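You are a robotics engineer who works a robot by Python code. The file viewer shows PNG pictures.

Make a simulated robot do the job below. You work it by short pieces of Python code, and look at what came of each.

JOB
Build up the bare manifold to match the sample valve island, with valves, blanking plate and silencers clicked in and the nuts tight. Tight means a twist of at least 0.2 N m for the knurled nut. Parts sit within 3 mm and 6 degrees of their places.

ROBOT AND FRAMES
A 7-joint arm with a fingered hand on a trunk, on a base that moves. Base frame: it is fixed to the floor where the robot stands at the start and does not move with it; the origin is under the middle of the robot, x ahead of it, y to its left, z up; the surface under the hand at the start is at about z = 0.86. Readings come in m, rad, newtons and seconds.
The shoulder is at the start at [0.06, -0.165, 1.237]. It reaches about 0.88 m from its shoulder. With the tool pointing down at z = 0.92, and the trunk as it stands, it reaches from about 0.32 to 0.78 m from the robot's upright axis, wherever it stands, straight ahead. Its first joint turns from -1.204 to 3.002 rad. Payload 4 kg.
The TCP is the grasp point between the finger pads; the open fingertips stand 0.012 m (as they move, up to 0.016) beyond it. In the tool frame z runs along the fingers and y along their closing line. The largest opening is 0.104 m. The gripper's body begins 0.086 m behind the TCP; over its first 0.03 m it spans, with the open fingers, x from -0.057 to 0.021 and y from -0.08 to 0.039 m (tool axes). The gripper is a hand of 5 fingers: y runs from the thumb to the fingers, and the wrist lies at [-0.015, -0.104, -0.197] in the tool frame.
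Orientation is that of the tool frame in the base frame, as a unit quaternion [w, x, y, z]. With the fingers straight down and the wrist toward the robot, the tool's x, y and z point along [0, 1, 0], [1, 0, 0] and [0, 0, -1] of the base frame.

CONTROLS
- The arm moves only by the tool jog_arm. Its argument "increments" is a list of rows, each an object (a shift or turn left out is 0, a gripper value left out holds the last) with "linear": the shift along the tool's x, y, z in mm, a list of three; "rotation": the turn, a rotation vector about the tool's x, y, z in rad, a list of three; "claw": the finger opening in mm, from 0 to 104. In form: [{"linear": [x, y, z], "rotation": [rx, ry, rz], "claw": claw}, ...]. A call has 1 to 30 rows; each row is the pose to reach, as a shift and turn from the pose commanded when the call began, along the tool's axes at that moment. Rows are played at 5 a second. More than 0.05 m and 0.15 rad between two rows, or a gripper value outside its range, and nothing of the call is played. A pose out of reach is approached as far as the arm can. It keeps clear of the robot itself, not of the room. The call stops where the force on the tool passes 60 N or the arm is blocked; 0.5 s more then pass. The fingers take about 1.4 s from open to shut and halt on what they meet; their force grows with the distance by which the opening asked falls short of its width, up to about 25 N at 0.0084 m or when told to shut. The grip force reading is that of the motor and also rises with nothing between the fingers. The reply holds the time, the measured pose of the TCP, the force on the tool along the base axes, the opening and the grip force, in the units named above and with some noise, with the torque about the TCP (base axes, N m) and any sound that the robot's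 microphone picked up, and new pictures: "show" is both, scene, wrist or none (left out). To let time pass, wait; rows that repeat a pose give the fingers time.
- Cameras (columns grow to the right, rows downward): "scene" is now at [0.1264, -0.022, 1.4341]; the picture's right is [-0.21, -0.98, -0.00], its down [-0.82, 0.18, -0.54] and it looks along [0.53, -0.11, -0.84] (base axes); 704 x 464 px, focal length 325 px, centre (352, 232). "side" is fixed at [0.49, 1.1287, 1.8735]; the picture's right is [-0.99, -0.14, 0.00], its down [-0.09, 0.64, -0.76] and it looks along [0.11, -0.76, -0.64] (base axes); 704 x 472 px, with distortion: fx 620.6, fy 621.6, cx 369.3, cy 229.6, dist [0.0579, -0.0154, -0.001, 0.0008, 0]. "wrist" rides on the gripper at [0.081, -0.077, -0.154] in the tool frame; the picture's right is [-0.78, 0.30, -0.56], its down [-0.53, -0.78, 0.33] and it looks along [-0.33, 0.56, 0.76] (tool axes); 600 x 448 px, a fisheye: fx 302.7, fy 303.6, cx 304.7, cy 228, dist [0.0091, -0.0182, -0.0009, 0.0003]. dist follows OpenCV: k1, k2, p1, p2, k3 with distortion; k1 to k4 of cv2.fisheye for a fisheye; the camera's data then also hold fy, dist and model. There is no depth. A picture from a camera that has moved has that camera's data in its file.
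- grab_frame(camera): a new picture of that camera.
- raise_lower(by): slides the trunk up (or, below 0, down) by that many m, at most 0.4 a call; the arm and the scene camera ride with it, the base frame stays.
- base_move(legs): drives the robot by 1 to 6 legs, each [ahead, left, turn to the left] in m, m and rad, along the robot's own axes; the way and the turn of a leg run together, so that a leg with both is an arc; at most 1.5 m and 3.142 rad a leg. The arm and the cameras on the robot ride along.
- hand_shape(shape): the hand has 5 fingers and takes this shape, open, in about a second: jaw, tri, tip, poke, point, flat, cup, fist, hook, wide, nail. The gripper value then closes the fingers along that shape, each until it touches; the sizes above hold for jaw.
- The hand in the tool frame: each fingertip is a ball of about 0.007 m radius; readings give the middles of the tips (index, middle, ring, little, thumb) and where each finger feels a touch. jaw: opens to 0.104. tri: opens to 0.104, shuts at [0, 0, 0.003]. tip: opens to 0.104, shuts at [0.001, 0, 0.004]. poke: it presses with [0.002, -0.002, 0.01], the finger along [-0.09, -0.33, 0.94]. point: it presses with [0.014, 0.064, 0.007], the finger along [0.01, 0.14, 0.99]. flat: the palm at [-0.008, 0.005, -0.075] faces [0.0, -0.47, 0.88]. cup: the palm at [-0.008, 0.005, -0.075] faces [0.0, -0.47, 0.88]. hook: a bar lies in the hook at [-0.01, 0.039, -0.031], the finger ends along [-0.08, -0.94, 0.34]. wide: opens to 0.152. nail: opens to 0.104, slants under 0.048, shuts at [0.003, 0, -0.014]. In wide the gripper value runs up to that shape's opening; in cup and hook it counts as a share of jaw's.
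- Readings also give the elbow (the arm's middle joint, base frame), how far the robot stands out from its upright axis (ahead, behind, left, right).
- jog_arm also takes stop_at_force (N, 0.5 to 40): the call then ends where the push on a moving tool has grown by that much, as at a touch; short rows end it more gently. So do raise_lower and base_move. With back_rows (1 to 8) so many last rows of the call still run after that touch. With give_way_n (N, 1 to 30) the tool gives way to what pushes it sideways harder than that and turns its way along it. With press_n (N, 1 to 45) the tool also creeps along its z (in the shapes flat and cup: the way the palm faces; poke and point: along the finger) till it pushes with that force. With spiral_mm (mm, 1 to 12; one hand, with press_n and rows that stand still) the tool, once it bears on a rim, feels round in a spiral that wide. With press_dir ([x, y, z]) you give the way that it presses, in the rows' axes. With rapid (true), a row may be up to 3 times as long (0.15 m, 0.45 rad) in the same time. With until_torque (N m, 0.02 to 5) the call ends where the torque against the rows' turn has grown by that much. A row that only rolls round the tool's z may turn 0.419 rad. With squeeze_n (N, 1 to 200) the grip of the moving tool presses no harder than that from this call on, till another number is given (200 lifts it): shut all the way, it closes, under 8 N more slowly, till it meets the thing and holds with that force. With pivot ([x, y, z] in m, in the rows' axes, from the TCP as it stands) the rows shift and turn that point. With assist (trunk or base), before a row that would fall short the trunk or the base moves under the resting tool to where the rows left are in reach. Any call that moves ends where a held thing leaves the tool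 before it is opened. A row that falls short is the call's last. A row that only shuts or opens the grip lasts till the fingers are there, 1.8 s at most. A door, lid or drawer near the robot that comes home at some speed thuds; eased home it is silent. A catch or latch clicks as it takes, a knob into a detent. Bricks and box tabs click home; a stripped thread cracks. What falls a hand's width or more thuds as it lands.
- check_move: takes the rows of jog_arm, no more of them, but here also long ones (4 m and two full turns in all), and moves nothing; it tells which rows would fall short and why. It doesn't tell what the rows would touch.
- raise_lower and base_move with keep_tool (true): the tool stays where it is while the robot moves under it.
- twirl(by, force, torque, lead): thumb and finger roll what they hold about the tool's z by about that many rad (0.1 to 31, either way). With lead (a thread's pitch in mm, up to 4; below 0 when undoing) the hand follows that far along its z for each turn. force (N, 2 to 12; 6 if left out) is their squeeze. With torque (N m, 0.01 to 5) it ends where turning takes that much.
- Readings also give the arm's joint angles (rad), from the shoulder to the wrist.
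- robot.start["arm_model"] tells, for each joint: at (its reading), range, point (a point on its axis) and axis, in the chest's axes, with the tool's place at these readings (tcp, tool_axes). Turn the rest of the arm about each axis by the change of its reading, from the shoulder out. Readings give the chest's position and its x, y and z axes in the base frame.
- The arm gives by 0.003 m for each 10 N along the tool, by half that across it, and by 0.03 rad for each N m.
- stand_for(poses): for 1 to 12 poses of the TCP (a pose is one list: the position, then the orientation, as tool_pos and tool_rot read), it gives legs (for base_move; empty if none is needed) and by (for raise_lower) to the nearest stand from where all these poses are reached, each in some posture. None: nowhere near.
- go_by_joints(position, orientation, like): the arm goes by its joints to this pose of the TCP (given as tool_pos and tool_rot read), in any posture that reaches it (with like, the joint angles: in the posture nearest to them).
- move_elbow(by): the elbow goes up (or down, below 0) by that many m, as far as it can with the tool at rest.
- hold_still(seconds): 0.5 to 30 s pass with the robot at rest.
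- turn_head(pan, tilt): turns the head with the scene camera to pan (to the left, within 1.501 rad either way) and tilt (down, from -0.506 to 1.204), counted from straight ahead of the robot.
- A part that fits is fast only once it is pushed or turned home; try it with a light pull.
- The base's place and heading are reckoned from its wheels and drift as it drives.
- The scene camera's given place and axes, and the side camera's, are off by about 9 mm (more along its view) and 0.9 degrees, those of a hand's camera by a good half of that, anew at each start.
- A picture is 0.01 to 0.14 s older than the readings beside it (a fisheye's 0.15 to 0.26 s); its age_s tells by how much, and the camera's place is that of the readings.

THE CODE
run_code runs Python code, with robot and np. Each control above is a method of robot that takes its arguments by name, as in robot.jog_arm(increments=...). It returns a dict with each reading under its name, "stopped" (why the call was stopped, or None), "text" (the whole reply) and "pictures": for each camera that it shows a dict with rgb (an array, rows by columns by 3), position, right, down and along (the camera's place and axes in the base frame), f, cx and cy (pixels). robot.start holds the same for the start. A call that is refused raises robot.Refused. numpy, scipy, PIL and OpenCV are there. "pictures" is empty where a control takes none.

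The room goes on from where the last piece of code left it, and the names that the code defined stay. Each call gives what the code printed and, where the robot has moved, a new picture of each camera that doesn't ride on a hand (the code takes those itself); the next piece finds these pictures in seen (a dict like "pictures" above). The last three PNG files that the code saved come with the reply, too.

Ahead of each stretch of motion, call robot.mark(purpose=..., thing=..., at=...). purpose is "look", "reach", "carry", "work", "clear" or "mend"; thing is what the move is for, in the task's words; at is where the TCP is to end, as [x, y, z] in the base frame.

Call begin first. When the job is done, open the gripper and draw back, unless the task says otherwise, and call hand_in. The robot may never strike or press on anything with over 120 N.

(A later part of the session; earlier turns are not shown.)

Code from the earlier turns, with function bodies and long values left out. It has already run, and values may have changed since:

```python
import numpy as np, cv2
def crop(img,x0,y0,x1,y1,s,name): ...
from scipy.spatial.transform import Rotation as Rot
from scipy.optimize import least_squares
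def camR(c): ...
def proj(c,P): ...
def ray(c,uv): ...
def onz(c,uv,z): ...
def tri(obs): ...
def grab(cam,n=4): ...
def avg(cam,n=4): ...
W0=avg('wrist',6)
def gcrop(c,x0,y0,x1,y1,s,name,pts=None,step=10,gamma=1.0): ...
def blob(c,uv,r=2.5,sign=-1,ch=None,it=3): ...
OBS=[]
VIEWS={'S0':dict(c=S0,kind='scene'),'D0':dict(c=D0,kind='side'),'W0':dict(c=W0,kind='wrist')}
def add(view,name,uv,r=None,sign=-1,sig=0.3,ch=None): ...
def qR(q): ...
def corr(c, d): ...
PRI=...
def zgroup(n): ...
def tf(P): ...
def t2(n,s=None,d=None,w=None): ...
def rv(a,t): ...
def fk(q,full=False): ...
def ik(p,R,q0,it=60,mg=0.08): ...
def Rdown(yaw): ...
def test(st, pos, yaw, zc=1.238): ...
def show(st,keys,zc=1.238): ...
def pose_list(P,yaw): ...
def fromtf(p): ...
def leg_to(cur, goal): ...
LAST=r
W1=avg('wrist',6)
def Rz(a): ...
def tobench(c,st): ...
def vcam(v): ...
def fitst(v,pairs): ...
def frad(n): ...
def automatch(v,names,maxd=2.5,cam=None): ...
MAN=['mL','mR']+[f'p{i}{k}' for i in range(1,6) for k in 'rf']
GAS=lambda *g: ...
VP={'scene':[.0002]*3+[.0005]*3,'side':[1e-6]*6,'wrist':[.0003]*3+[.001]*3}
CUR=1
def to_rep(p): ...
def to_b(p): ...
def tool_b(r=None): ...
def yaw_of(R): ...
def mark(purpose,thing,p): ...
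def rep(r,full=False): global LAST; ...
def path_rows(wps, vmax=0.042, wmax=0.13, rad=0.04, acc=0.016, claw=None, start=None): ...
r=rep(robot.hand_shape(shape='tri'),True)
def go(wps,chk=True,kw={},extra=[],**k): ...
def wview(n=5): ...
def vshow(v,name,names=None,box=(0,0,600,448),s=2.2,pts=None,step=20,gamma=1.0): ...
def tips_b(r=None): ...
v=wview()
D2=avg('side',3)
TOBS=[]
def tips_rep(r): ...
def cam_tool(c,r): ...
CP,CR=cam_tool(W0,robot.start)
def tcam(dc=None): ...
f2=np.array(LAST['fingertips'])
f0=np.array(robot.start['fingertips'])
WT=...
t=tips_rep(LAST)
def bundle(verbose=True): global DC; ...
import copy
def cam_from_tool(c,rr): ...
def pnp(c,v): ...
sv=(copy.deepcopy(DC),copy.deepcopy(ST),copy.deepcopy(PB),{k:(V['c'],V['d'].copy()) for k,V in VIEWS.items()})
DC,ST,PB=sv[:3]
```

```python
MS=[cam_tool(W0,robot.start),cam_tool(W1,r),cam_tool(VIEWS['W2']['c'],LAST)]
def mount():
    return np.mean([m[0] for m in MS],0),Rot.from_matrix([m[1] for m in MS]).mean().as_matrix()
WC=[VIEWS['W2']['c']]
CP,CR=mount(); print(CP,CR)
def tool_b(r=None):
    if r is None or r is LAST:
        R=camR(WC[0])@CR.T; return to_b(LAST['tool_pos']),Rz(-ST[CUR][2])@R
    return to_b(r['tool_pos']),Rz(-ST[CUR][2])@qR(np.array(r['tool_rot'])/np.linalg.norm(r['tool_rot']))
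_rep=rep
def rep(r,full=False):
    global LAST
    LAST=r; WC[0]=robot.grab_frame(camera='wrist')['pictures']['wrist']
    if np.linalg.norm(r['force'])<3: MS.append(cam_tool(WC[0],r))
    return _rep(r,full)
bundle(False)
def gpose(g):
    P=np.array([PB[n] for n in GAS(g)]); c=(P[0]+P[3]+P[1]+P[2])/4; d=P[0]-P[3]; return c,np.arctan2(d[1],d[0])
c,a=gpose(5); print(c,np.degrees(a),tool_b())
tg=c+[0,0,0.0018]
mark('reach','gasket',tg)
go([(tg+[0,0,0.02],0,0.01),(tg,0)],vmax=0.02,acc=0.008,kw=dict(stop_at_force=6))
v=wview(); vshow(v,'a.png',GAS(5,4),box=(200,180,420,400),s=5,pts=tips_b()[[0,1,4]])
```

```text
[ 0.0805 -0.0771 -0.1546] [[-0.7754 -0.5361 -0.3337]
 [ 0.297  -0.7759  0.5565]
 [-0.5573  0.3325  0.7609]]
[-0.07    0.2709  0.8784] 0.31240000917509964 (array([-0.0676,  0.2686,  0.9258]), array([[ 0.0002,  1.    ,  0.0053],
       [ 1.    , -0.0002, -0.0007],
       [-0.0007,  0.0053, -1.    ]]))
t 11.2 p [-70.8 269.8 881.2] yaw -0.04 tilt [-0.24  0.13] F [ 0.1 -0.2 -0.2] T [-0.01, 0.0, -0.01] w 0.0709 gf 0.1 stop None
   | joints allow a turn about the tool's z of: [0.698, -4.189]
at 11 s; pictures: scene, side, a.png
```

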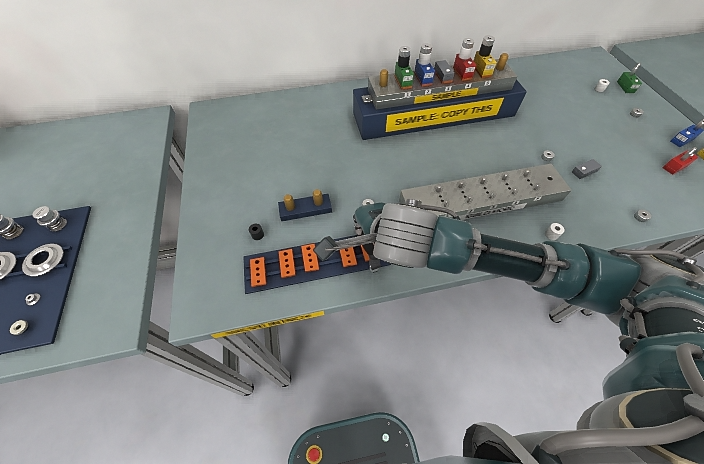

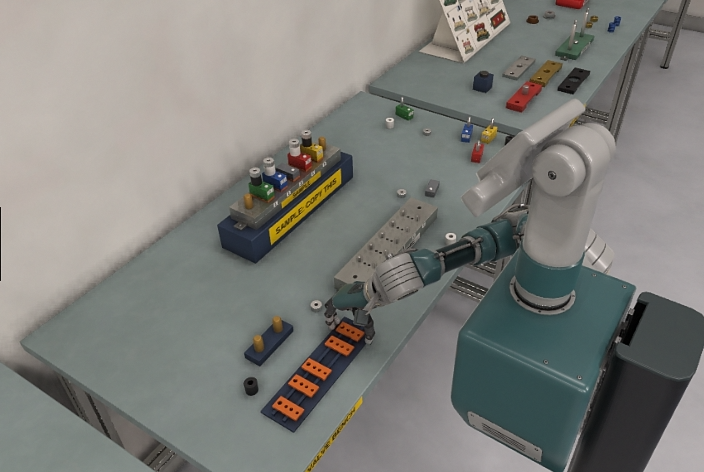

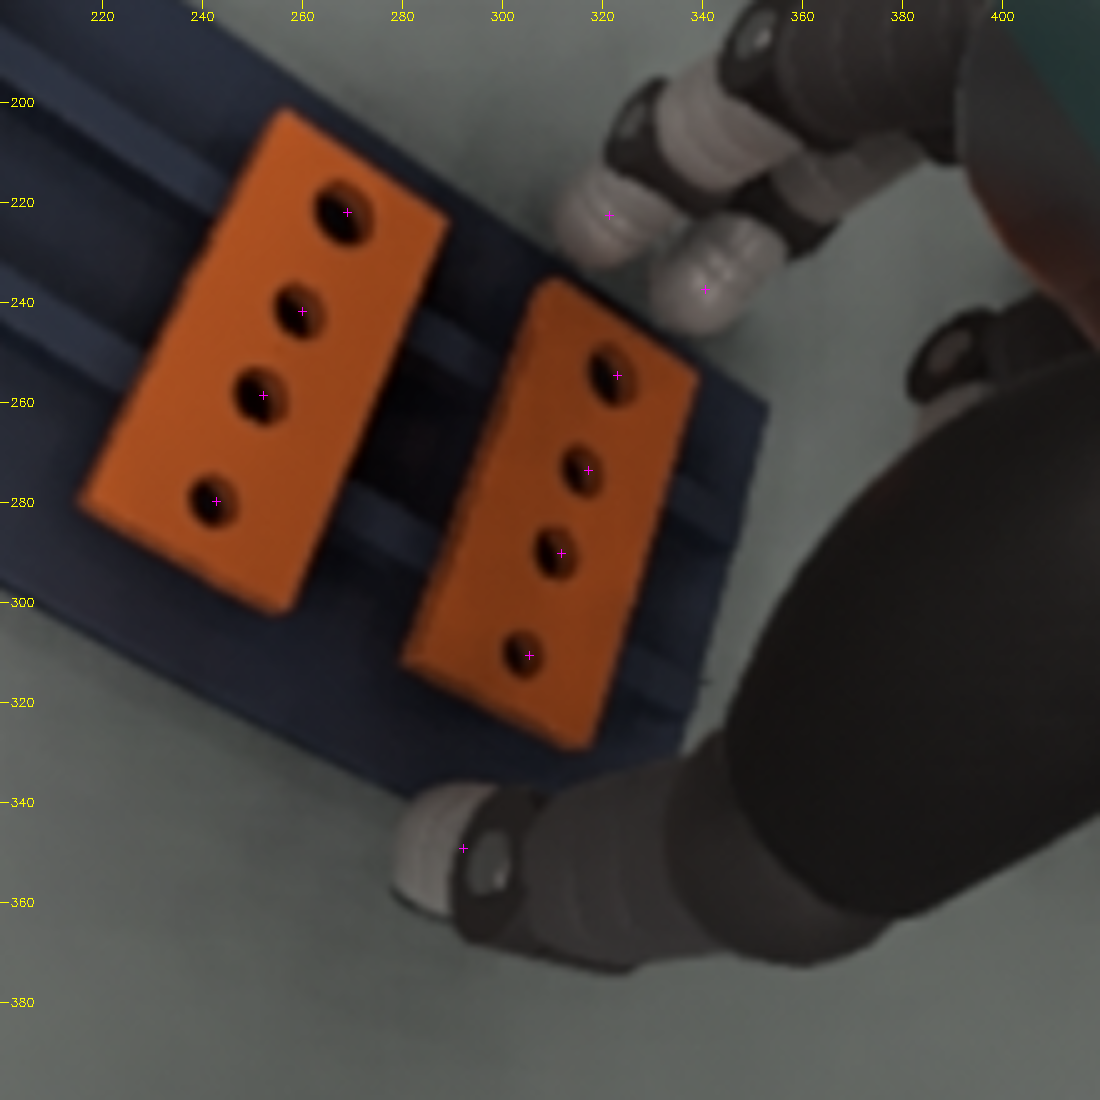

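```python
def blob2(c,uv,r,ch=0,lo=0.70,hi=0.93,it=4):
    g=c['rgb'][:,:,ch].astype(float) if ch is not None else c['rgb'].astype(float).mean(2); u,v=uv
    for _ in range(it):
        R=int(np.ceil(r+3)); x0=int(round(u));y0=int(round(v))
        ys,xs=np.mgrid[max(0,y0-R):min(g.shape[0],y0+R+1),max(0,x0-R):min(g.shape[1],x0+R+1)]
        p=g[ys,xs]; d=np.hypot(xs-u,ys-v); bg=np.median(p[(d>r)&(d<r+2)])
        w=np.clip((hi-p/bg)/(hi-lo),0,1)*np.clip(r+0.5-d,0,1)
        if w.sum()<=0: break
        u,v=(w*xs).sum()/w.sum(),(w*ys).sum()/w.sum()
    return np.array([u,v])
def rel(d,R=None):
    R=tool_b()[1] if R is None else R; return [float(x) for x in R.T@np.array(d,float)*1000]
def grip(tg,squeeze,mid=None):
    p,R=tool_b(); d=rel(np.array(tg)-p)
    rows=([{'linear':d,'claw':mid}] if mid else [{'linear':d}])+[{'linear':d,'claw':0}]
    return rep(robot.jog_arm(increments=rows,squeeze_n=squeeze))
grip(tg,8,62); print(LAST['fingertips'])
v=wview(); vshow(v,'a.png',GAS(5,4),box=(200,180,420,400),s=5,pts=tips_b()[[0,1,4]])
```

```text
t 12.5 p [-69.2 272.  880.8] yaw 0.06 tilt [-0.23  0.23] F [-0.  -0.1  0.2] T [-0.03, -0.02, -0.02] w 0.0528 gf 8.3 stop None
   | touch: [[0.0084, 0.027, 0.0032], [-0.0092, 0.0268, 0.0039], -, -, [0.0004, -0.0296, 0.0031]]
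   | joints allow a turn about the tool's z of: [0.698, -4.189]
[[0.0087, 0.0329, 0.004], [-0.0084, 0.0332, 0.0037], [-0.0248, -0.0064, -0.0561], [-0.0363, -0.0079, -0.0622], [-0.0006, -0.0361, 0.0027]]
at 12 s; pictures: scene, side, a.png
```

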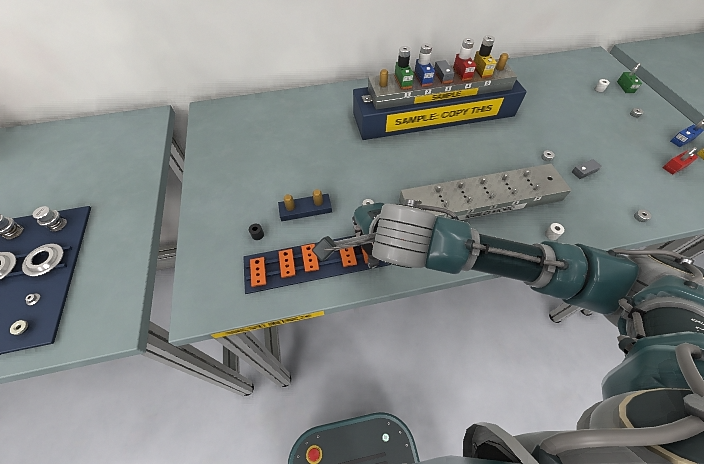

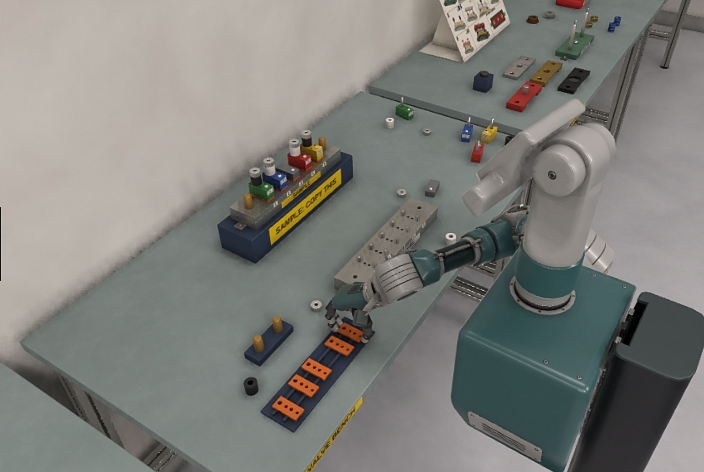

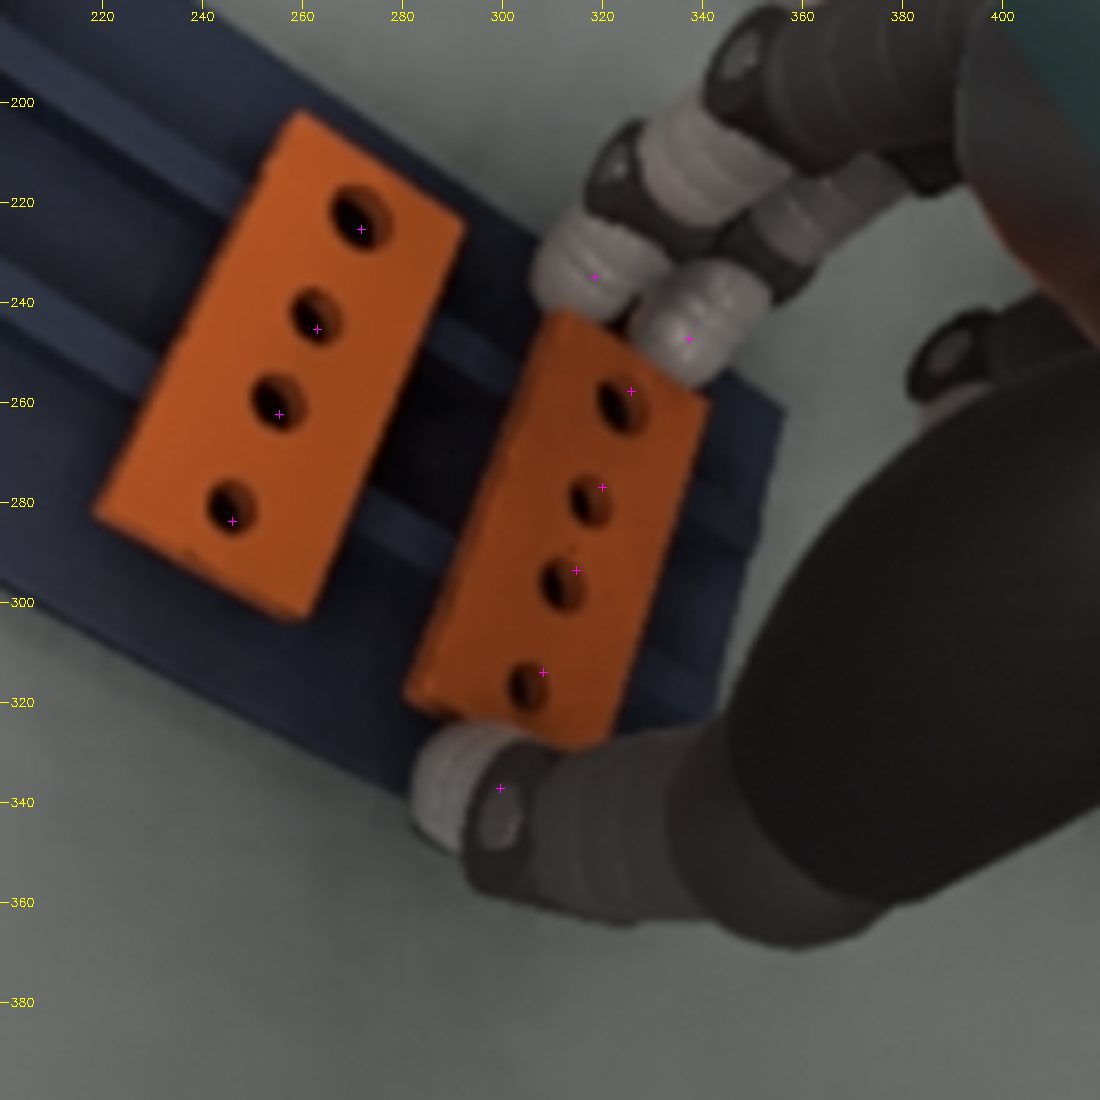

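```python
ZM=PB['mL'][2]; print(ZM,[PB[n] for n in MAN])
def stv(i): return (PB[f'p{i}r'][1]+PB[f'p{i}f'][1])/2
p,R=tool_b(); tg=np.array([0.001,stv(5),ZM+0.031])
mark('carry','gasket',tg)
go([(p+[0,0,0.075],0,0.045),(tg+[0,0,0.035],0,0.03),(tg,0)])
print(LAST['fingertips'])
v=wview(); vshow(v,'a.png',MAN,box=(60,100,420,400),s=3.6,gamma=0.8)
```

```text
0.8978212068885932 [array([0.    , 0.1472, 0.8978]), array([-0.    , -0.1472,  0.8978]), array([0.0054, 0.0994, 0.8979]), array([-0.0065,  0.0994,  0.8979]), array([0.0054, 0.0498, 0.8979]), array([-0.0067,  0.0497,  0.8979]), array([ 0.0055, -0.    ,  0.8979]), array([-0.0066,  0.    ,  0.8979]), array([ 0.0054, -0.0498,  0.8979]), array([-0.0066, -0.0499,  0.8979]), array([ 0.0053, -0.0995,  0.8979]), array([-0.0065, -0.0995,  0.8979])]
t 13.6 p [-68.8 270.4 915.4] yaw 0.08 tilt [-0.26  0.35] F [-0.4  0.1  0.5] T [0.01, 0.0, 0.0] w 0.0264 gf 0.1 stop stopped in row 4: the held thing left the tool; the commanded pose is now the measured one
   | joints allow a turn about the tool's z of: [0.524, -4.189]
   | stopped in row 4: the held thing left the tool; the commanded pose is now the measured one
[[0.0091, 0.0209, 0.0033], [-0.0081, 0.0192, 0.005], [-0.0248, -0.0064, -0.0561], [-0.0363, -0.0079, -0.0622], [0.0003, -0.0198, 0.0027]]
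at 14 s; pictures: scene, side, a.png
```

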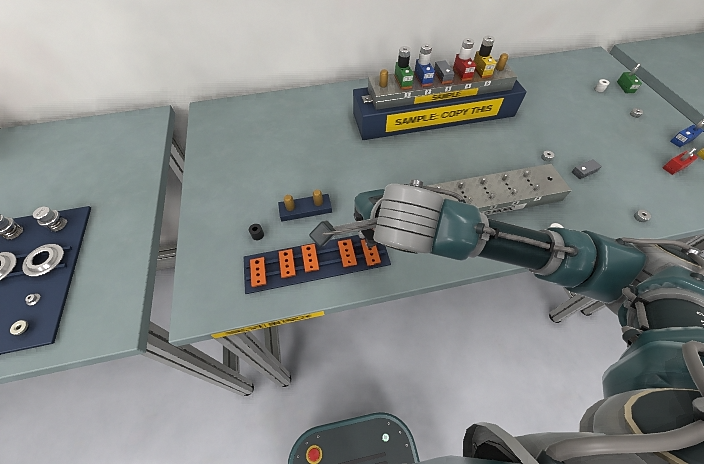

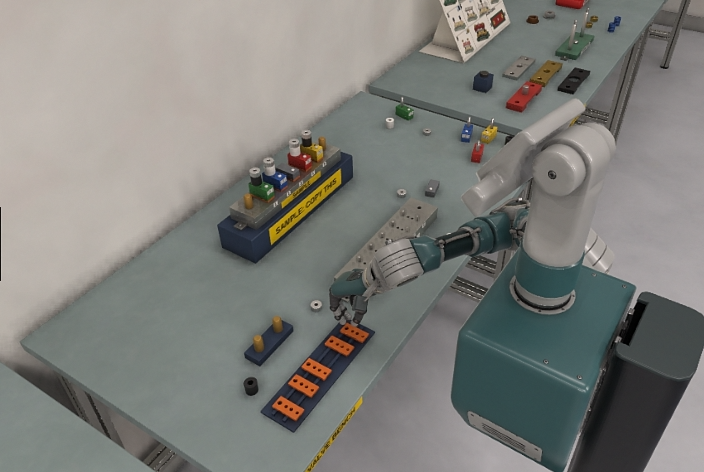

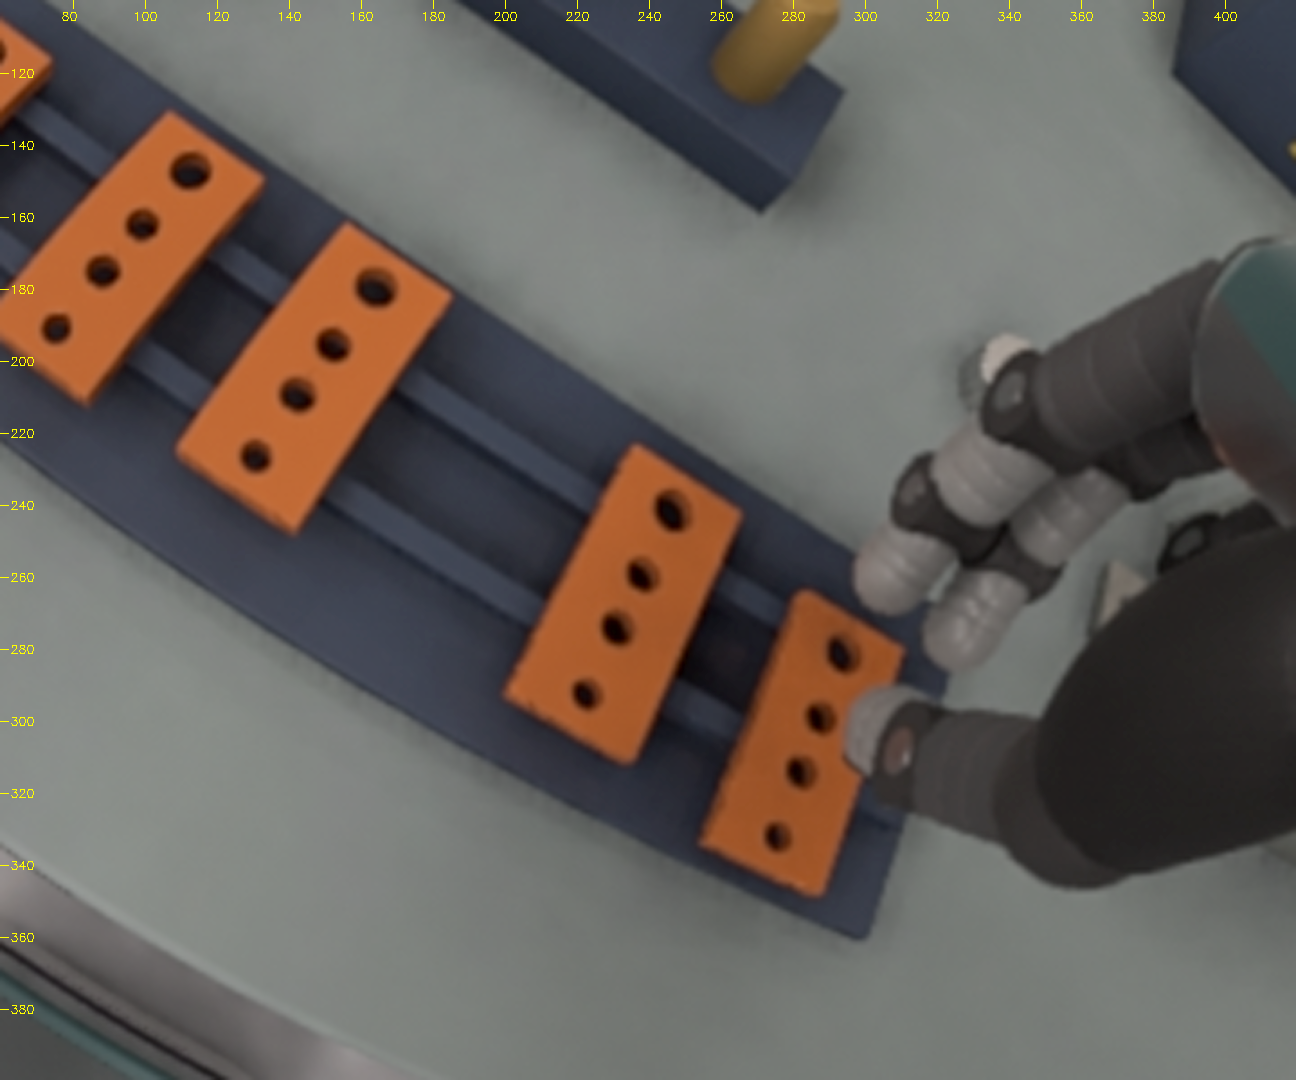

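```python
def automatch(v,names,maxd=2.5,cam=None,quiet=False):
    c=cam or vcam(v); OBS[:]=[o for o in OBS if not(o[0]==v and o[1] in names)]; got=[]
    for n in names:
        uv=proj(c,PB[n])[0]; h,w=c['rgb'].shape[:2]
        if not(8<uv[0]<w-8 and 8<uv[1]<h-8): continue
        if c.get('model')=='fisheye' and np.hypot(uv[0]-c['cx'],uv[1]-c['cy'])>320: continue
        rr,sg,ch,sig=frad(n); r=max(1.8,1.1*rr*c['f']/np.linalg.norm(PB[n]-c['position'])+0.4)
        p=blob(c,uv,r,sg,ch,it=5)
        if n[0]=='g' and c.get('model')=='fisheye': p=blob2(c,p,r+1.2)
        if np.linalg.norm(p-uv)<maxd: OBS.append((v,n,p,sig)); got.append(n)
        elif not quiet: print('skip',v,n,uv,p)
    return got
VP['wrist']=[.0007]*3+[.0015]*3
automatch('W2',GAS(1,2,3,4,5),5);automatch('W3',GAS(1,2,3,4,5),5);automatch('W4',GAS(1,2,3,4),5);automatch('W5',GAS(1,2,3,4),5)
bundle()
for v_ in('W2','W3','W4','W5'):
    c=vcam(v_); tc=tcam(); R=camR(c)@camR(tc).T; p=c['position']-R@tc['position']; print(v_,'seen',np.round(p*1000,1),'read',np.round(to_b(VIEWS[v_]['r']['tool_pos'])*1000,1),np.degrees(R[:2,2]),np.degrees(yaw_of(R)))
c=vcam('W5'); uv=[blob2(c,p,r) for p,r in (((294,281),7),((287.5,299),5.8),((282,314.5),5.8),((275.5,332),5.5))]
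P=onz(c,np.array(uv),PB['g40'][2]); print(P,[PB[n] for n in GAS(5)])
gcrop(VIEWS['W3']['c'],265,225,365,340,11,'a.png',gamma=0.7)
gcrop(VIEWS['W5']['c'],190,240,330,370,9,'b.png',gamma=0.6)
```

```text
DC {'scene': array([-0.0024,  0.002 ,  0.0064,  0.0028, -0.0098, -0.0014]), 'side': array([ 0.0015, -0.0001, -0.0069, -0.0031, -0.0017,  0.0069]), 'wrist': array([-0.0093,  0.0012,  0.0018, -0.0006,  0.0055,  0.0028])} 
sd wrist [0.0005 0.0008 0.0011 0.0032 0.0023 0.0017]
ST {0: array([ 0.6   ,  0.0187, -0.4326]), 1: array([ 0.6012,  0.0328, -0.4395])} sd [0.0008 0.0012 0.0026]
mL [0.     0.1473 0.8976] [0.     0.0003 0.0012]
S0 47 rms 0.08 max 0.23 [-0.  -0.  -0.   0.2 -0.2  0.1]
D0 42 rms 0.09 max 0.20 [ 0. -0. -0. -0.  0. -0.]
W0 17 rms 0.07 max 0.26 [-0.1  0.5  0.  -0.4 -0.1 -1.3]
S1 39 rms 0.10 max 0.34 [ 0.   0.   0.  -0.1  0.1 -0.1]
W1 17 rms 0.10 max 0.27 [ 0.1 -0.1  0.2 -0.1  0.1  1.7]
W2 21 rms 0.06 max 0.17 [-0.6 -0.3  0.1  0.3 -0.5  0.2]
W3 19 rms 0.06 max 0.15 [ 0.4 -0.5 -2.   0.7  0.1 -0.5]
W4 16 rms 0.05 max 0.18 [-0.2  1.  -0.2 -0.4 -0.1  0.1]
W5 16 rms 0.05 max 0.12 [ 0.5 -0.5  1.1  0.3  1.  -0.1]
tips [-0.6 -0.   0.   0.  -0.1  0.   0.3 -1.8  1.   0.6 -0.5 -1.3 -0.3  1.  -0.6 -0.6  0.2  2.2 -0.4  0.5]
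W2 seen [-67.3 268.8 925.4] read [-67.9 268.5 925.8] [ 0.304  -0.0087] -0.010508849355356807
W3 seen [-71.1 270.8 882.1] read [-71.  269.7 881.2] [-0.2143  0.1258] 0.0006913982819455609
W4 seen [-70.5 272.3 879.6] read [-69.5 271.9 880.8] [-0.2512  0.2356] 0.04261839297672717
W5 seen [-69.1 271.5 915.1] read [-69.1 270.3 915.4] [-0.2417  0.2967] 0.06675171700753224
[[-0.0588  0.2694  0.8783]
 [-0.0737  0.269   0.8783]
 [-0.0858  0.269   0.8783]
 [-0.0996  0.2689  0.8783]] [array([-0.0496,  0.2713,  0.8782]), array([-0.0643,  0.2712,  0.8783]), array([-0.0763,  0.2711,  0.8783]), array([-0.0903,  0.2711,  0.8783])]
at 14 s; pictures: a.png, b.png
```

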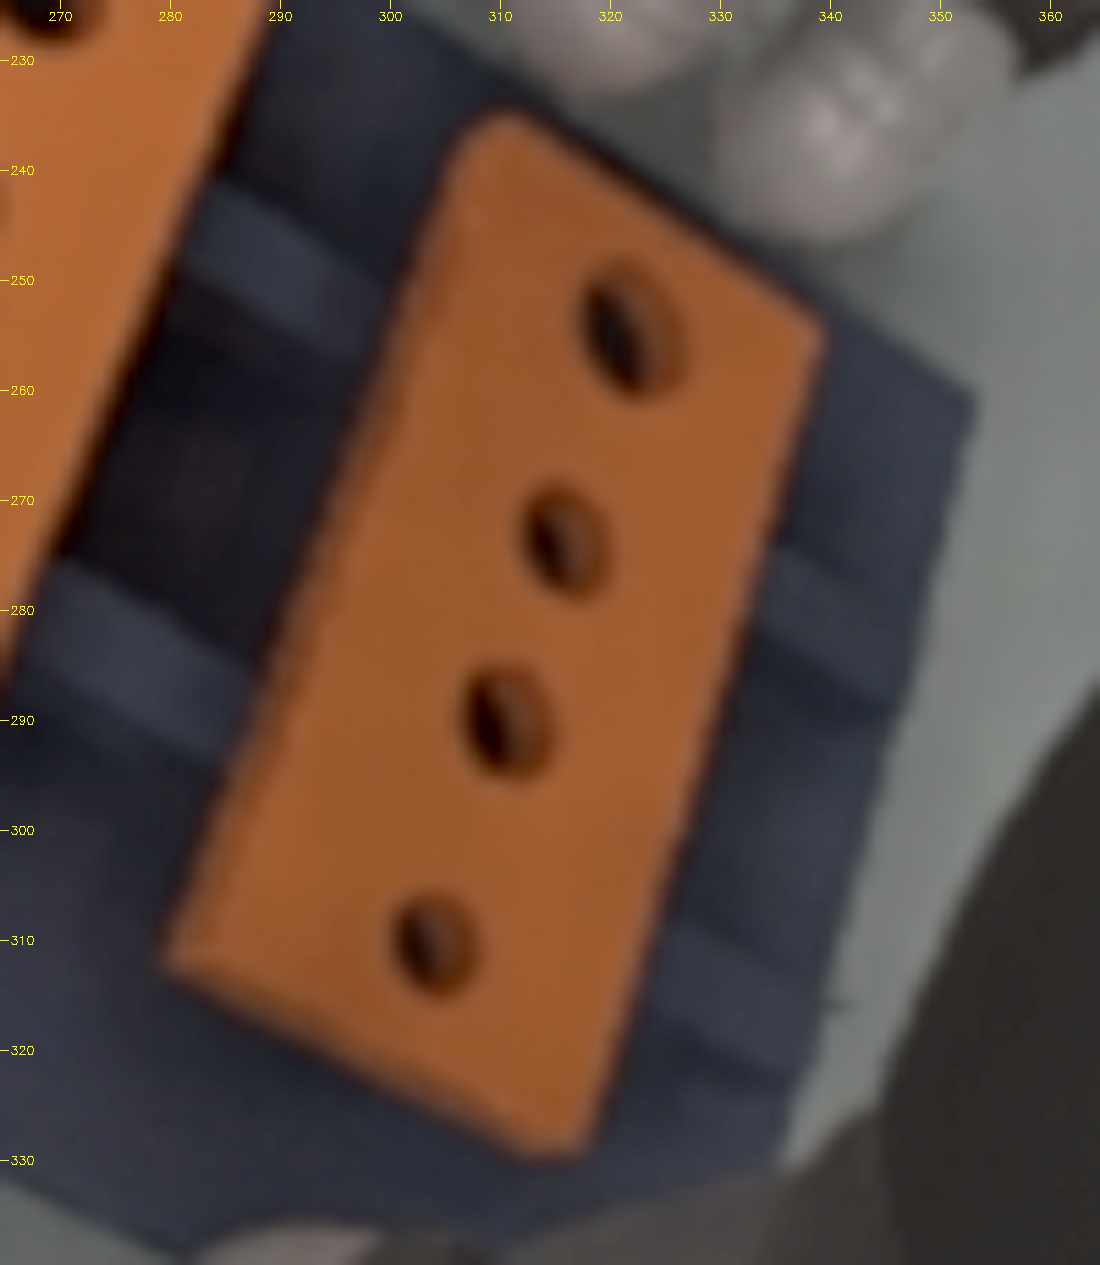

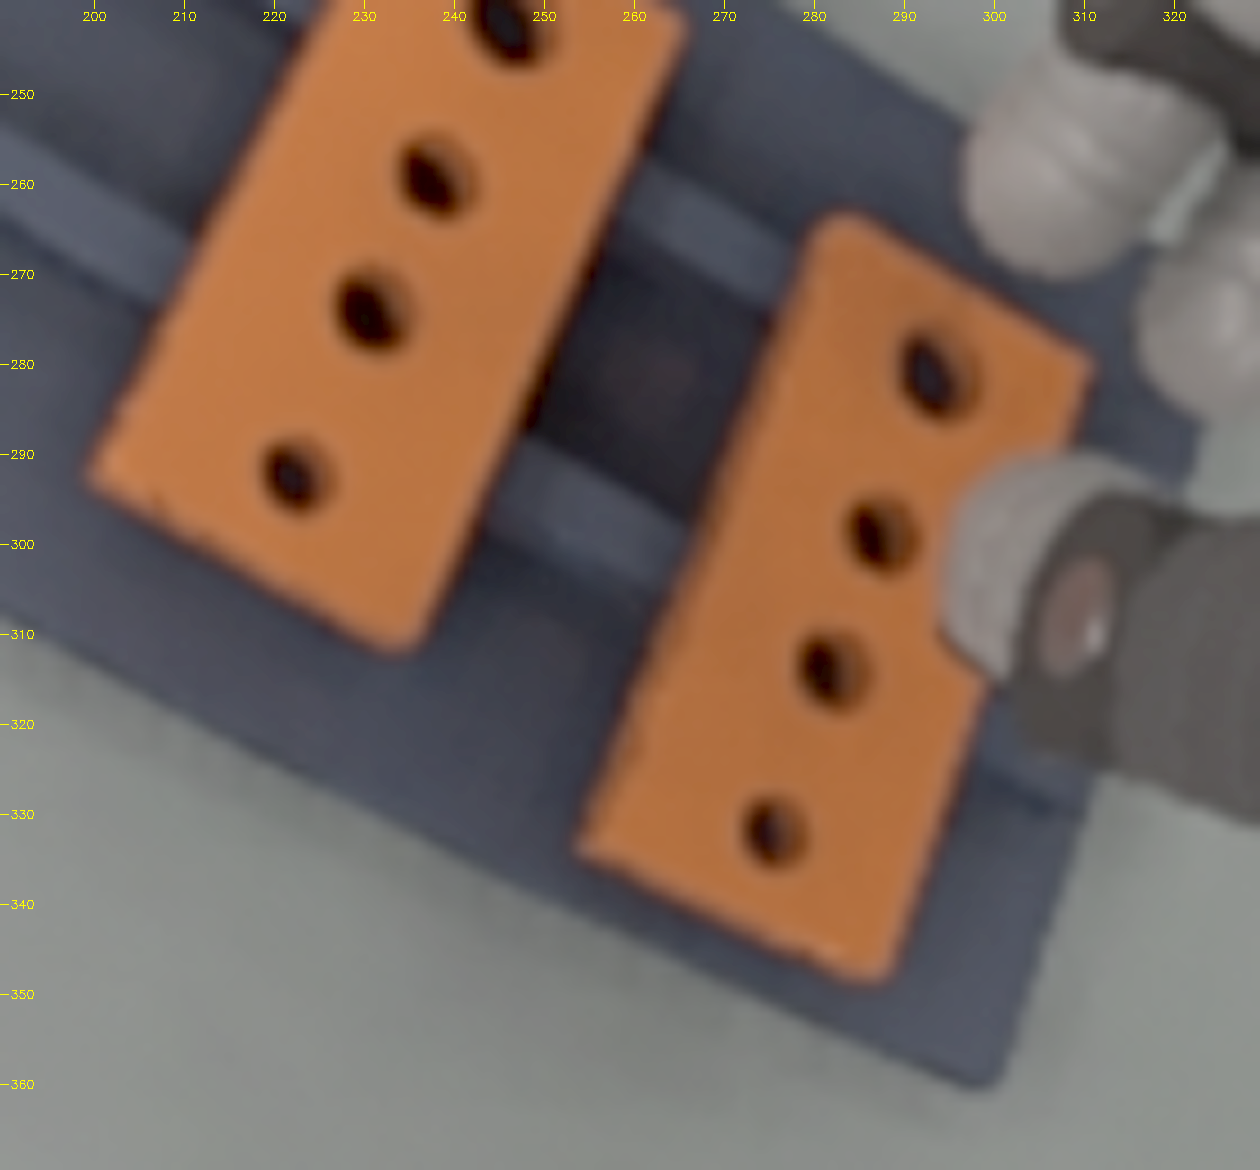

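```python
OBS[:]=[o for o in OBS if not o[1] in GAS(5)]
for n,pp in zip(GAS(5),P): PB[n]=pp
EST=[None]
def seen(v,store=True):
    # pose of the camera from the static points matched in this view, with the given pose as a prior
    V=VIEWS[v]; ob=[o for o in OBS if o[0]==v]; P=np.array([PB[o[1]] for o in ob]); uv=np.array([o[2] for o in ob]); sg=np.array([o[3] for o in ob])[:,None]*0.6
    pr=np.array([.001]*3+[.0015]*3)
    f=lambda d:np.r_[((proj(tobench(corr(V['c'],DC['wrist']+d),ST[V['st']]),P)-uv)/sg).ravel(),d/pr]
    s=least_squares(f,np.zeros(6),x_scale=.001,loss='soft_l1'); V['d']=s.x
    c=vcam(v); tc=tcam(); R=camR(c)@camR(tc).T; p=c['position']-R@tc['position']
    e=proj(c,P)-uv
    print(v,'seen',np.round(p*1000,1),'yaw %.2f'%np.degrees(yaw_of(R)),'tilt',np.round(np.degrees(R[:2,2]),2),'n',len(ob),'rms %.2f'%np.sqrt((e**2).mean()),'d',np.round(s.x*1000,1))
    if store: EST[0]=(LAST,p,R)
    return p,R
_tb=tool_b
def tool_b(r=None):
    if (r is None) and EST[0] is not None and EST[0][0] is LAST: return EST[0][1].copy(),EST[0][2].copy()
    return _tb(r)
def look(names,n=5,maxd=5):
    v=wview(n); automatch(v,names,maxd,quiet=True); seen(v,False); automatch(v,names,1.5); seen(v); return v
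p,R=seen('W5')
c,a=gpose(5); tg=np.r_[c[:2],0.8779]+[0.001,0,0]; print(c,np.degrees(a))
mark('mend','gasket',tg)
go([(np.r_[tg[:2],0.900],a,0.008),(tg,a)],vmax=0.008,acc=0.005,claw=[(0,45),(0.25,70),(1,70)],extra=[{}])
v=look(GAS(1,2,3,4,5)); vshow(v,'a.png',GAS(5,4),box=(200,180,420,400),s=5)
```

```text
W5 seen [-69.1 271.5 915.1] yaw 0.07 tilt [-0.26  0.29] n 16 rms 0.05 d [ 0.5 -0.6  1.2  0.1  0.9 -0.3]
[-0.0795  0.2691  0.8783] 0.6211777081775633
t 16.1 p [-78.9 269.5 877.4] yaw 0.49 tilt [0.27 0.15] F [-0.2 -0.2  0.2] T [0.0, -0.01, 0.0] w 0.0706 gf 0.0 stop None
   | joints allow a turn about the tool's z of: [0.698, -4.363]
W6 seen [-78.7 269.1 880.5] yaw 0.53 tilt [0.27 0.15] n 20 rms 0.11 d [ 0.1 -0.8 -3.   0.4 -0.3 -0.6]
W6 seen [-78.7 269.1 880.5] yaw 0.53 tilt [0.27 0.15] n 20 rms 0.11 d [ 0.1 -0.8 -3.   0.4 -0.3 -0.6]
at 16 s; pictures: scene, side, a.png
```

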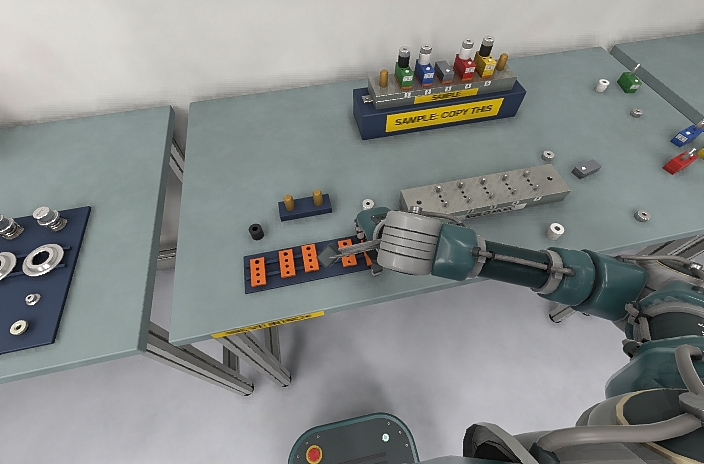

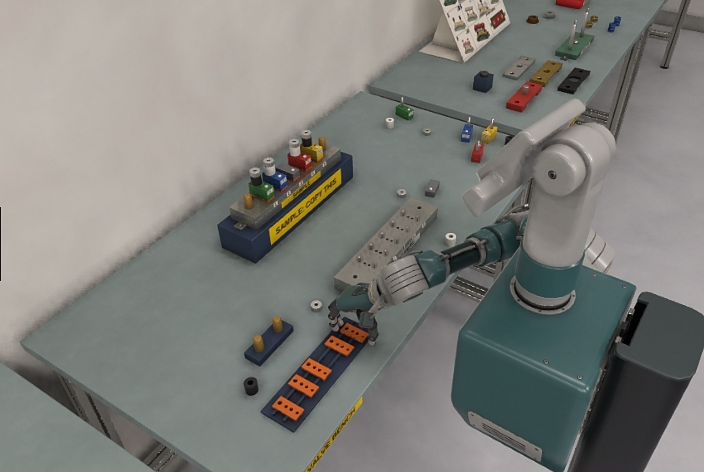

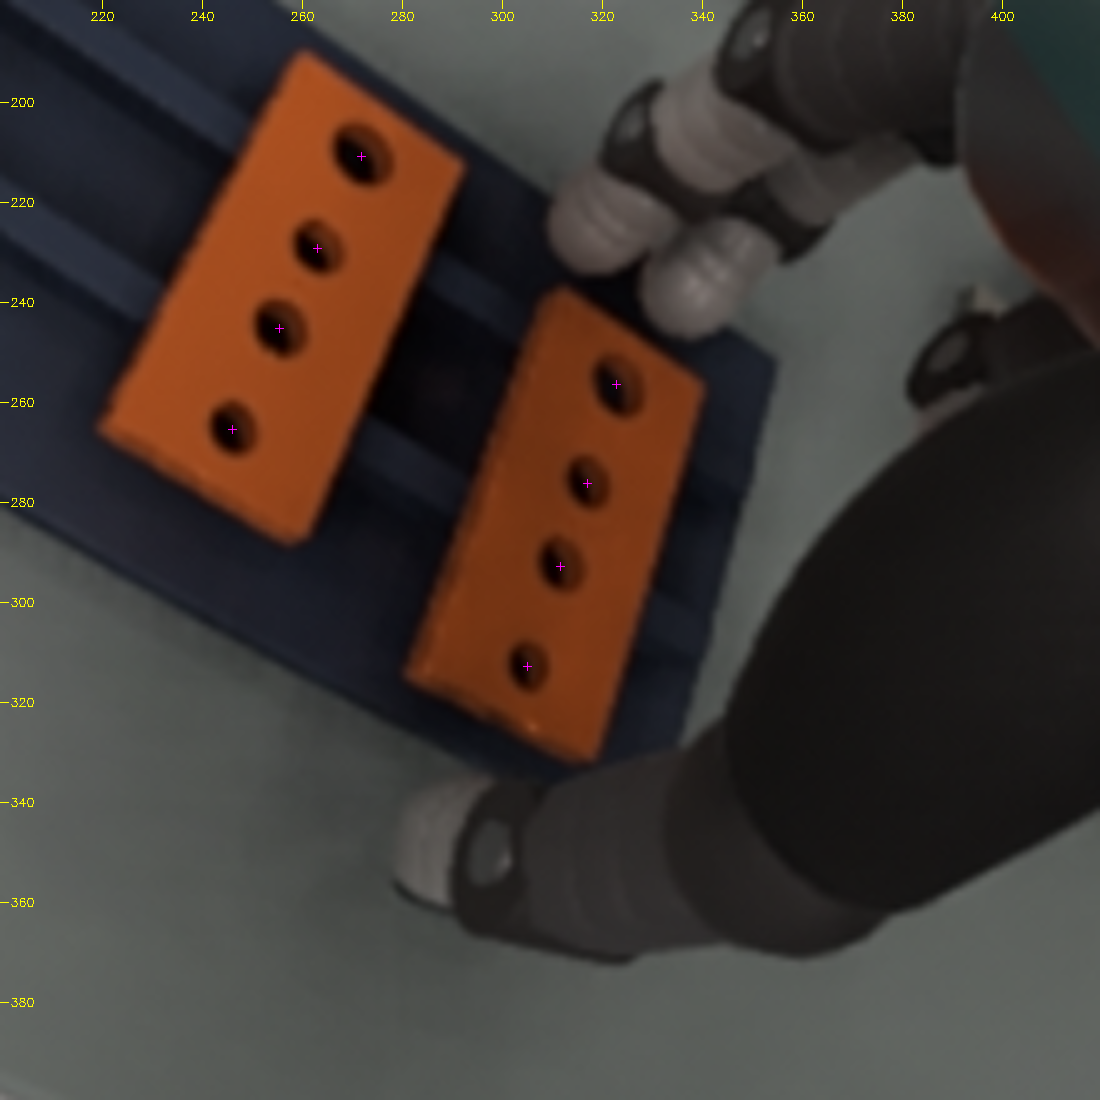

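```python
v=look(GAS(1,2,3,4,5),n=2)
rep(robot.hold_still(seconds=0.5))
v=look(GAS(1,2,3,4,5),n=3); print(LAST['fingertips'])
```

```text
Traceback (most recent call last):
  File "code25", line 2, in <module>
    v=look(GAS(1,2,3,4,5),n=2)
  File "code24", line 21, in look
    v=wview(n); automatch(v,names,maxd,quiet=True); seen(v,False); automatch(v,names,1.5); seen(v); return v
                                                    ~~~~^^^^^^^^^
TypeError: 'dict' object is not callable
at 16 s; pictures: none, as the robot has not moved
```

```python
def locate(v,store=True,pr=None):
    V=VIEWS[v]; ob=[o for o in OBS if o[0]==v]; P=np.array([PB[o[1]] for o in ob]); uv=np.array([o[2] for o in ob]); sg=np.array([o[3] for o in ob])[:,None]*0.6
    pr=np.array([.001]*3+[.0015]*3) if pr is None else np.array(pr)
    f=lambda d:np.r_[((proj(tobench(corr(V['c'],DC['wrist']+d),ST[V['st']]),P)-uv)/sg).ravel(),d/pr]
    s=least_squares(f,np.zeros(6),x_scale=.001,loss='soft_l1'); V['d']=s.x
    c=vcam(v); tc=tcam(); R=camR(c)@camR(tc).T; p=c['position']-R@tc['position']
    e=proj(c,P)-uv
    if store:
        print(v,'seen',np.round(p*1000,1),'yaw %.2f'%np.degrees(yaw_of(R)),'tilt',np.round(np.degrees(R[:2,2]),2),'n',len(ob),'rms %.2f'%np.sqrt((e**2).mean()),'d',np.round(s.x*1000,1))
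        EST[0]=(LAST,p,R)
    return p,R
def look(names,n=5,maxd=5):
    v=wview(n); automatch(v,names,maxd,quiet=True); locate(v,False); automatch(v,names,1.5); locate(v); return v
v=look(GAS(1,2,3,4,5),n=2)
rep(robot.hold_still(seconds=0.5))
v=look(GAS(1,2,3,4,5),n=3); print(LAST['fingertips'])
```

```text
W8 seen [-78.7 269.1 880.5] yaw 0.53 tilt [0.27 0.15] n 20 rms 0.11 d [ 0.1 -0.8 -3.   0.5 -0.3 -0.6]
t 16.6 p [-78.9 269.5 877.6] yaw 0.47 tilt [0.26 0.16] F [-0.   0.1  0.4] T [0.0, 0.0, -0.01] w 0.0706 gf 0.1 stop None
   | mean force: [-0.05, 0.07, 0.54]
W9 seen [-78.7 269.2 878.5] yaw 0.54 tilt [0.23 0.18] n 20 rms 0.08 d [-1.  -0.1 -1.5  0.4 -1.  -1. ]
[[0.0089, 0.042, 0.0037], [-0.0079, 0.0413, 0.0037], [-0.0252, -0.0075, -0.0542], [-0.0363, -0.0079, -0.0622], [-0.0009, -0.0429, 0.003]]
at 17 s; pictures: scene, side
```

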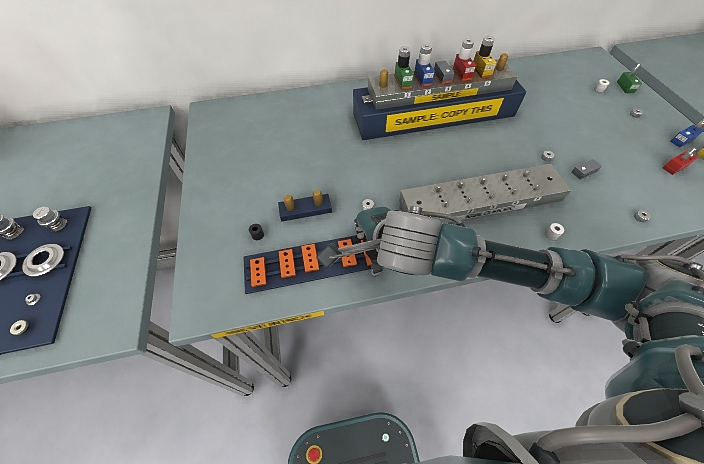

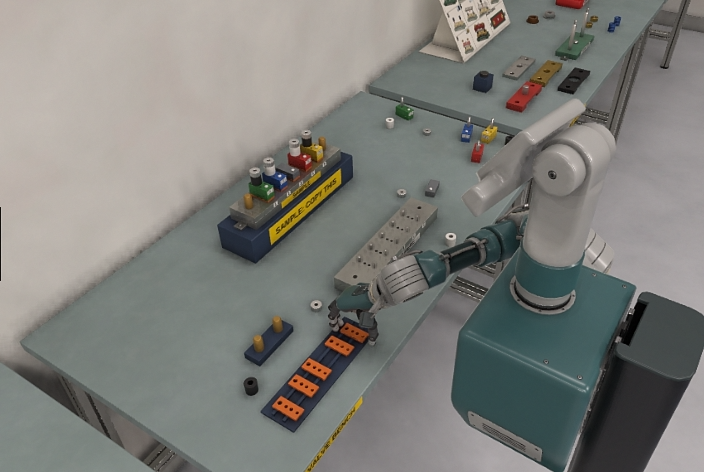

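```python
for v_ in ('W6','W7','W8'): OBS[:]=[o for o in OBS if o[0]!=v_]
rep(robot.jog_arm(increments=[{'linear':[0,0,0.7],'claw':62},{'linear':[0,0,0.7],'claw':0}],squeeze_n=5)); print(LAST['fingertips'])
v=look(GAS(1,2,3,4),n=3); vshow(v,'a.png',GAS(5),box=(260,200,380,370),s=6,gamma=0.8)
```

```text
t 18.3 p [-78.7 269.5 877.7] yaw 0.46 tilt [0.27 0.15] F [ 0.7 -0.2  0.2] T [-0.01, -0.02, 0.01] w 0.0527 gf 4.8 stop None
   | touch: [[0.0083, 0.0266, 0.0039], [-0.0076, 0.026, 0.0036], -, -, [0.0006, -0.0289, 0.0031]]
   | joints allow a turn about the tool's z of: [0.698, -4.363]
[[0.0097, 0.0328, 0.0032], [-0.0091, 0.0316, 0.0039], [-0.0252, -0.0075, -0.0542], [-0.0363, -0.0079, -0.0622], [0.0002, -0.0363, 0.0033]]
W10 seen [-78.5 269.1 878.5] yaw 0.53 tilt [0.26 0.24] n 16 rms 0.06 d [-0.9 -0.  -1.4  1.  -1.7 -0.3]
at 18 s; pictures: scene, side, a.png
```

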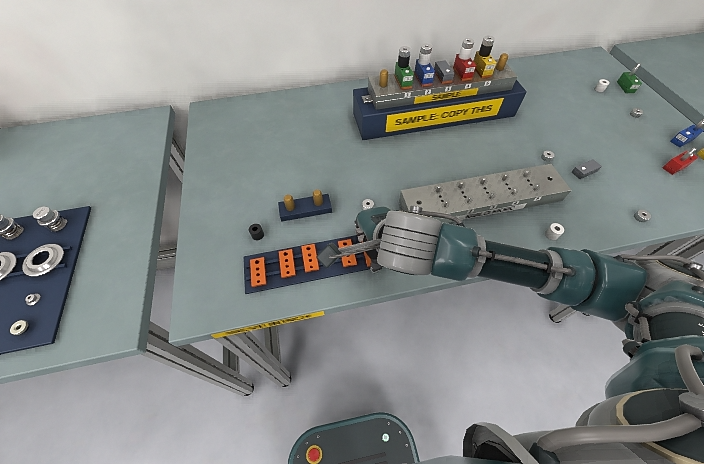

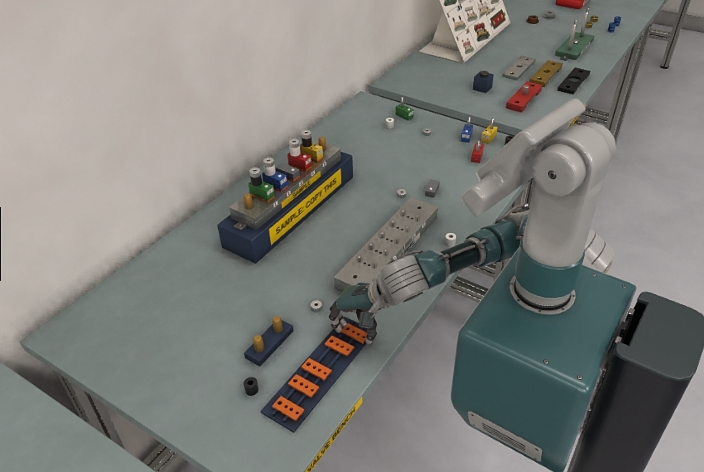

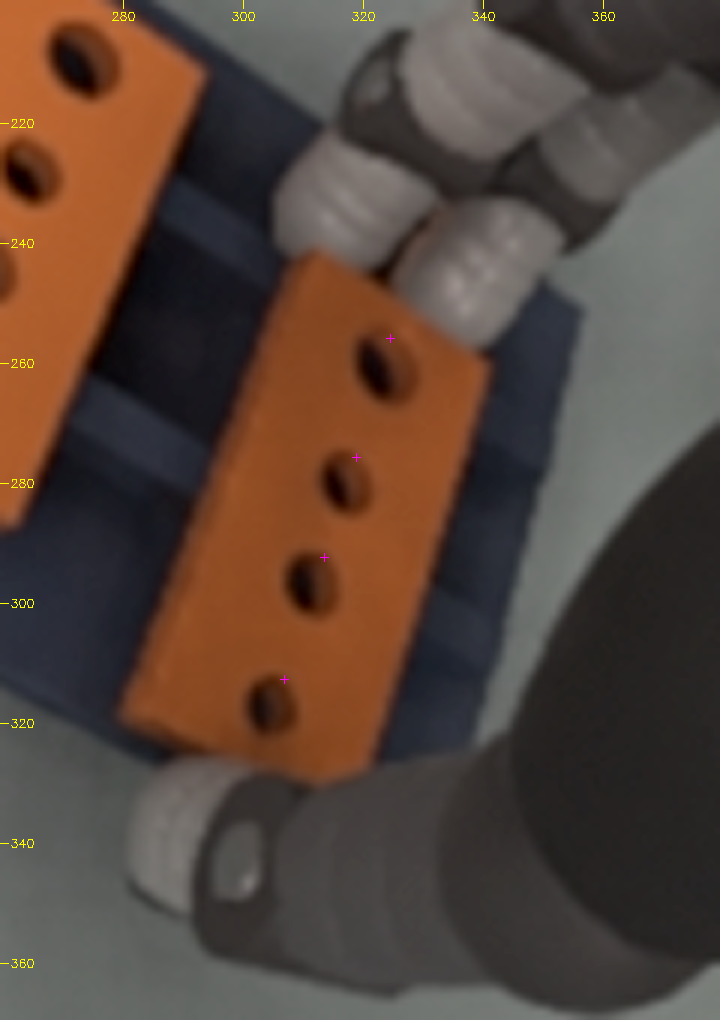

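```python
GH=np.array([0.0205,0.006,-0.006,-0.0202])
print([np.round((np.array([PB[n] for n in GAS(g)])-gpose(g)[0])[:,0]*1000,1) for g in (1,2,3,4)])
def gas_uv(c,guess=((323.6,260.5),(317,280),(311.3,297),(304.7,317))):
    out=[]
    for p,r in zip(guess,(7,6,6,5.5)):
        q=blob(c,p,r,-1,0,it=5); out.append(blob2(c,q,r+1.2))
    return np.array(out)
uv=gas_uv(VIEWS[v]['c']); print(uv)
tc=tcam()
for z in (0,0.002,0.004,0.006):
    P=onz(tc,uv,z); print(z,np.round(P.mean(0)*1000,1),np.linalg.norm(P[0]-P[3]),np.degrees(np.arctan2(*(P[0]-P[3])[:2])))
print('corners',onz(tc,[(311.5,240.5),(341.7,260.3),(283,318)],0.0005))
print(proj(tc,np.array(LAST['fingertips'])[[0,1,4]]))
p,R=tool_b(); print((gpose(5)[0]-p)@R)
```

```text
[array([ 20.6,   5.7,  -6.2, -20.2]), array([ 20.6,   5.7,  -6.2, -20.2]), array([ 20.6,   5.7,  -6.2, -20.1]), array([ 20.6,   5.7,  -6.1, -20.1])]
[[323.2735 260.9368]
 [316.6041 280.1856]
 [311.1778 296.8661]
 [304.3513 318.4177]]
0 [ 0.5 -4.8  0. ] 0.04070531513377786 -0.5707614662749301
0.002 [-0.7 -3.8  2. ] 0.04125665028190278 -0.5707614662749426
0.004 [-1.8 -2.8  4. ] 0.041807985430027714 -0.5707614662749356
0.006 [-3.  -1.8  6. ] 0.04235932057815263 -0.570761466274929
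corners [[ 0.0128  0.0241  0.0005]
 [-0.0139  0.0245  0.0005]
 [ 0.0135 -0.0307  0.0005]]
[[316.3222 233.6896]
 [335.8217 249.6558]
 [295.9833 336.4477]]
[-0.     -0.001   0.0002]
at 18 s; pictures: none, as the robot has not moved
```

```python
mark('carry','gasket',(0.001,stv(5),ZM+0.031))
rows=[{'linear':rel(d)} for d in [(0.002,0,0.001),(0.006,0,0.003),(0.010,0,0.007),(0.012,0,0.014),(0.012,0,0.022),(0.012,0,0.028),(0.012,0,0.03),(0.012,0,0.03)]]
rep(robot.jog_arm(increments=rows)); print(LAST['fingertips'])
v=look(GAS(1,2,3,4),n=3); vshow(v,'a.png',box=(260,200,380,370),s=6,gamma=0.8); print(gas_uv(VIEWS[v]['c']))
```

```text
t 20.1 p [-66.6 268.6 905.4] yaw 0.46 tilt [0.2  0.27] F [-0.2 -0.2  0.1] T [-0.02, 0.0, -0.02] w 0.0512 gf 5.1 stop None
   | touch: [[0.0086, 0.027, 0.0044], [-0.0086, 0.0258, 0.0035], -, -, [-0.0005, -0.0296, 0.0028]]
   | joints allow a turn about the tool's z of: [1.571, -4.189]
[[0.0084, 0.0322, 0.0041], [-0.0095, 0.0304, 0.0045], [-0.0247, -0.0062, -0.0637], [-0.0369, -0.0059, -0.0686], [0.0002, -0.0363, 0.0033]]
W11 seen [-65.8 268.9 905.4] yaw 0.53 tilt [0.23 0.23] n 16 rms 0.04 d [ 0.1 -0.6  1.3  0.8  0.3 -1. ]
[[323.7559 260.303 ]
 [317.7064 279.4926]
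 [311.8675 296.3407]
 [304.9676 318.2207]]
at 20 s; pictures: scene, side, a.png
```

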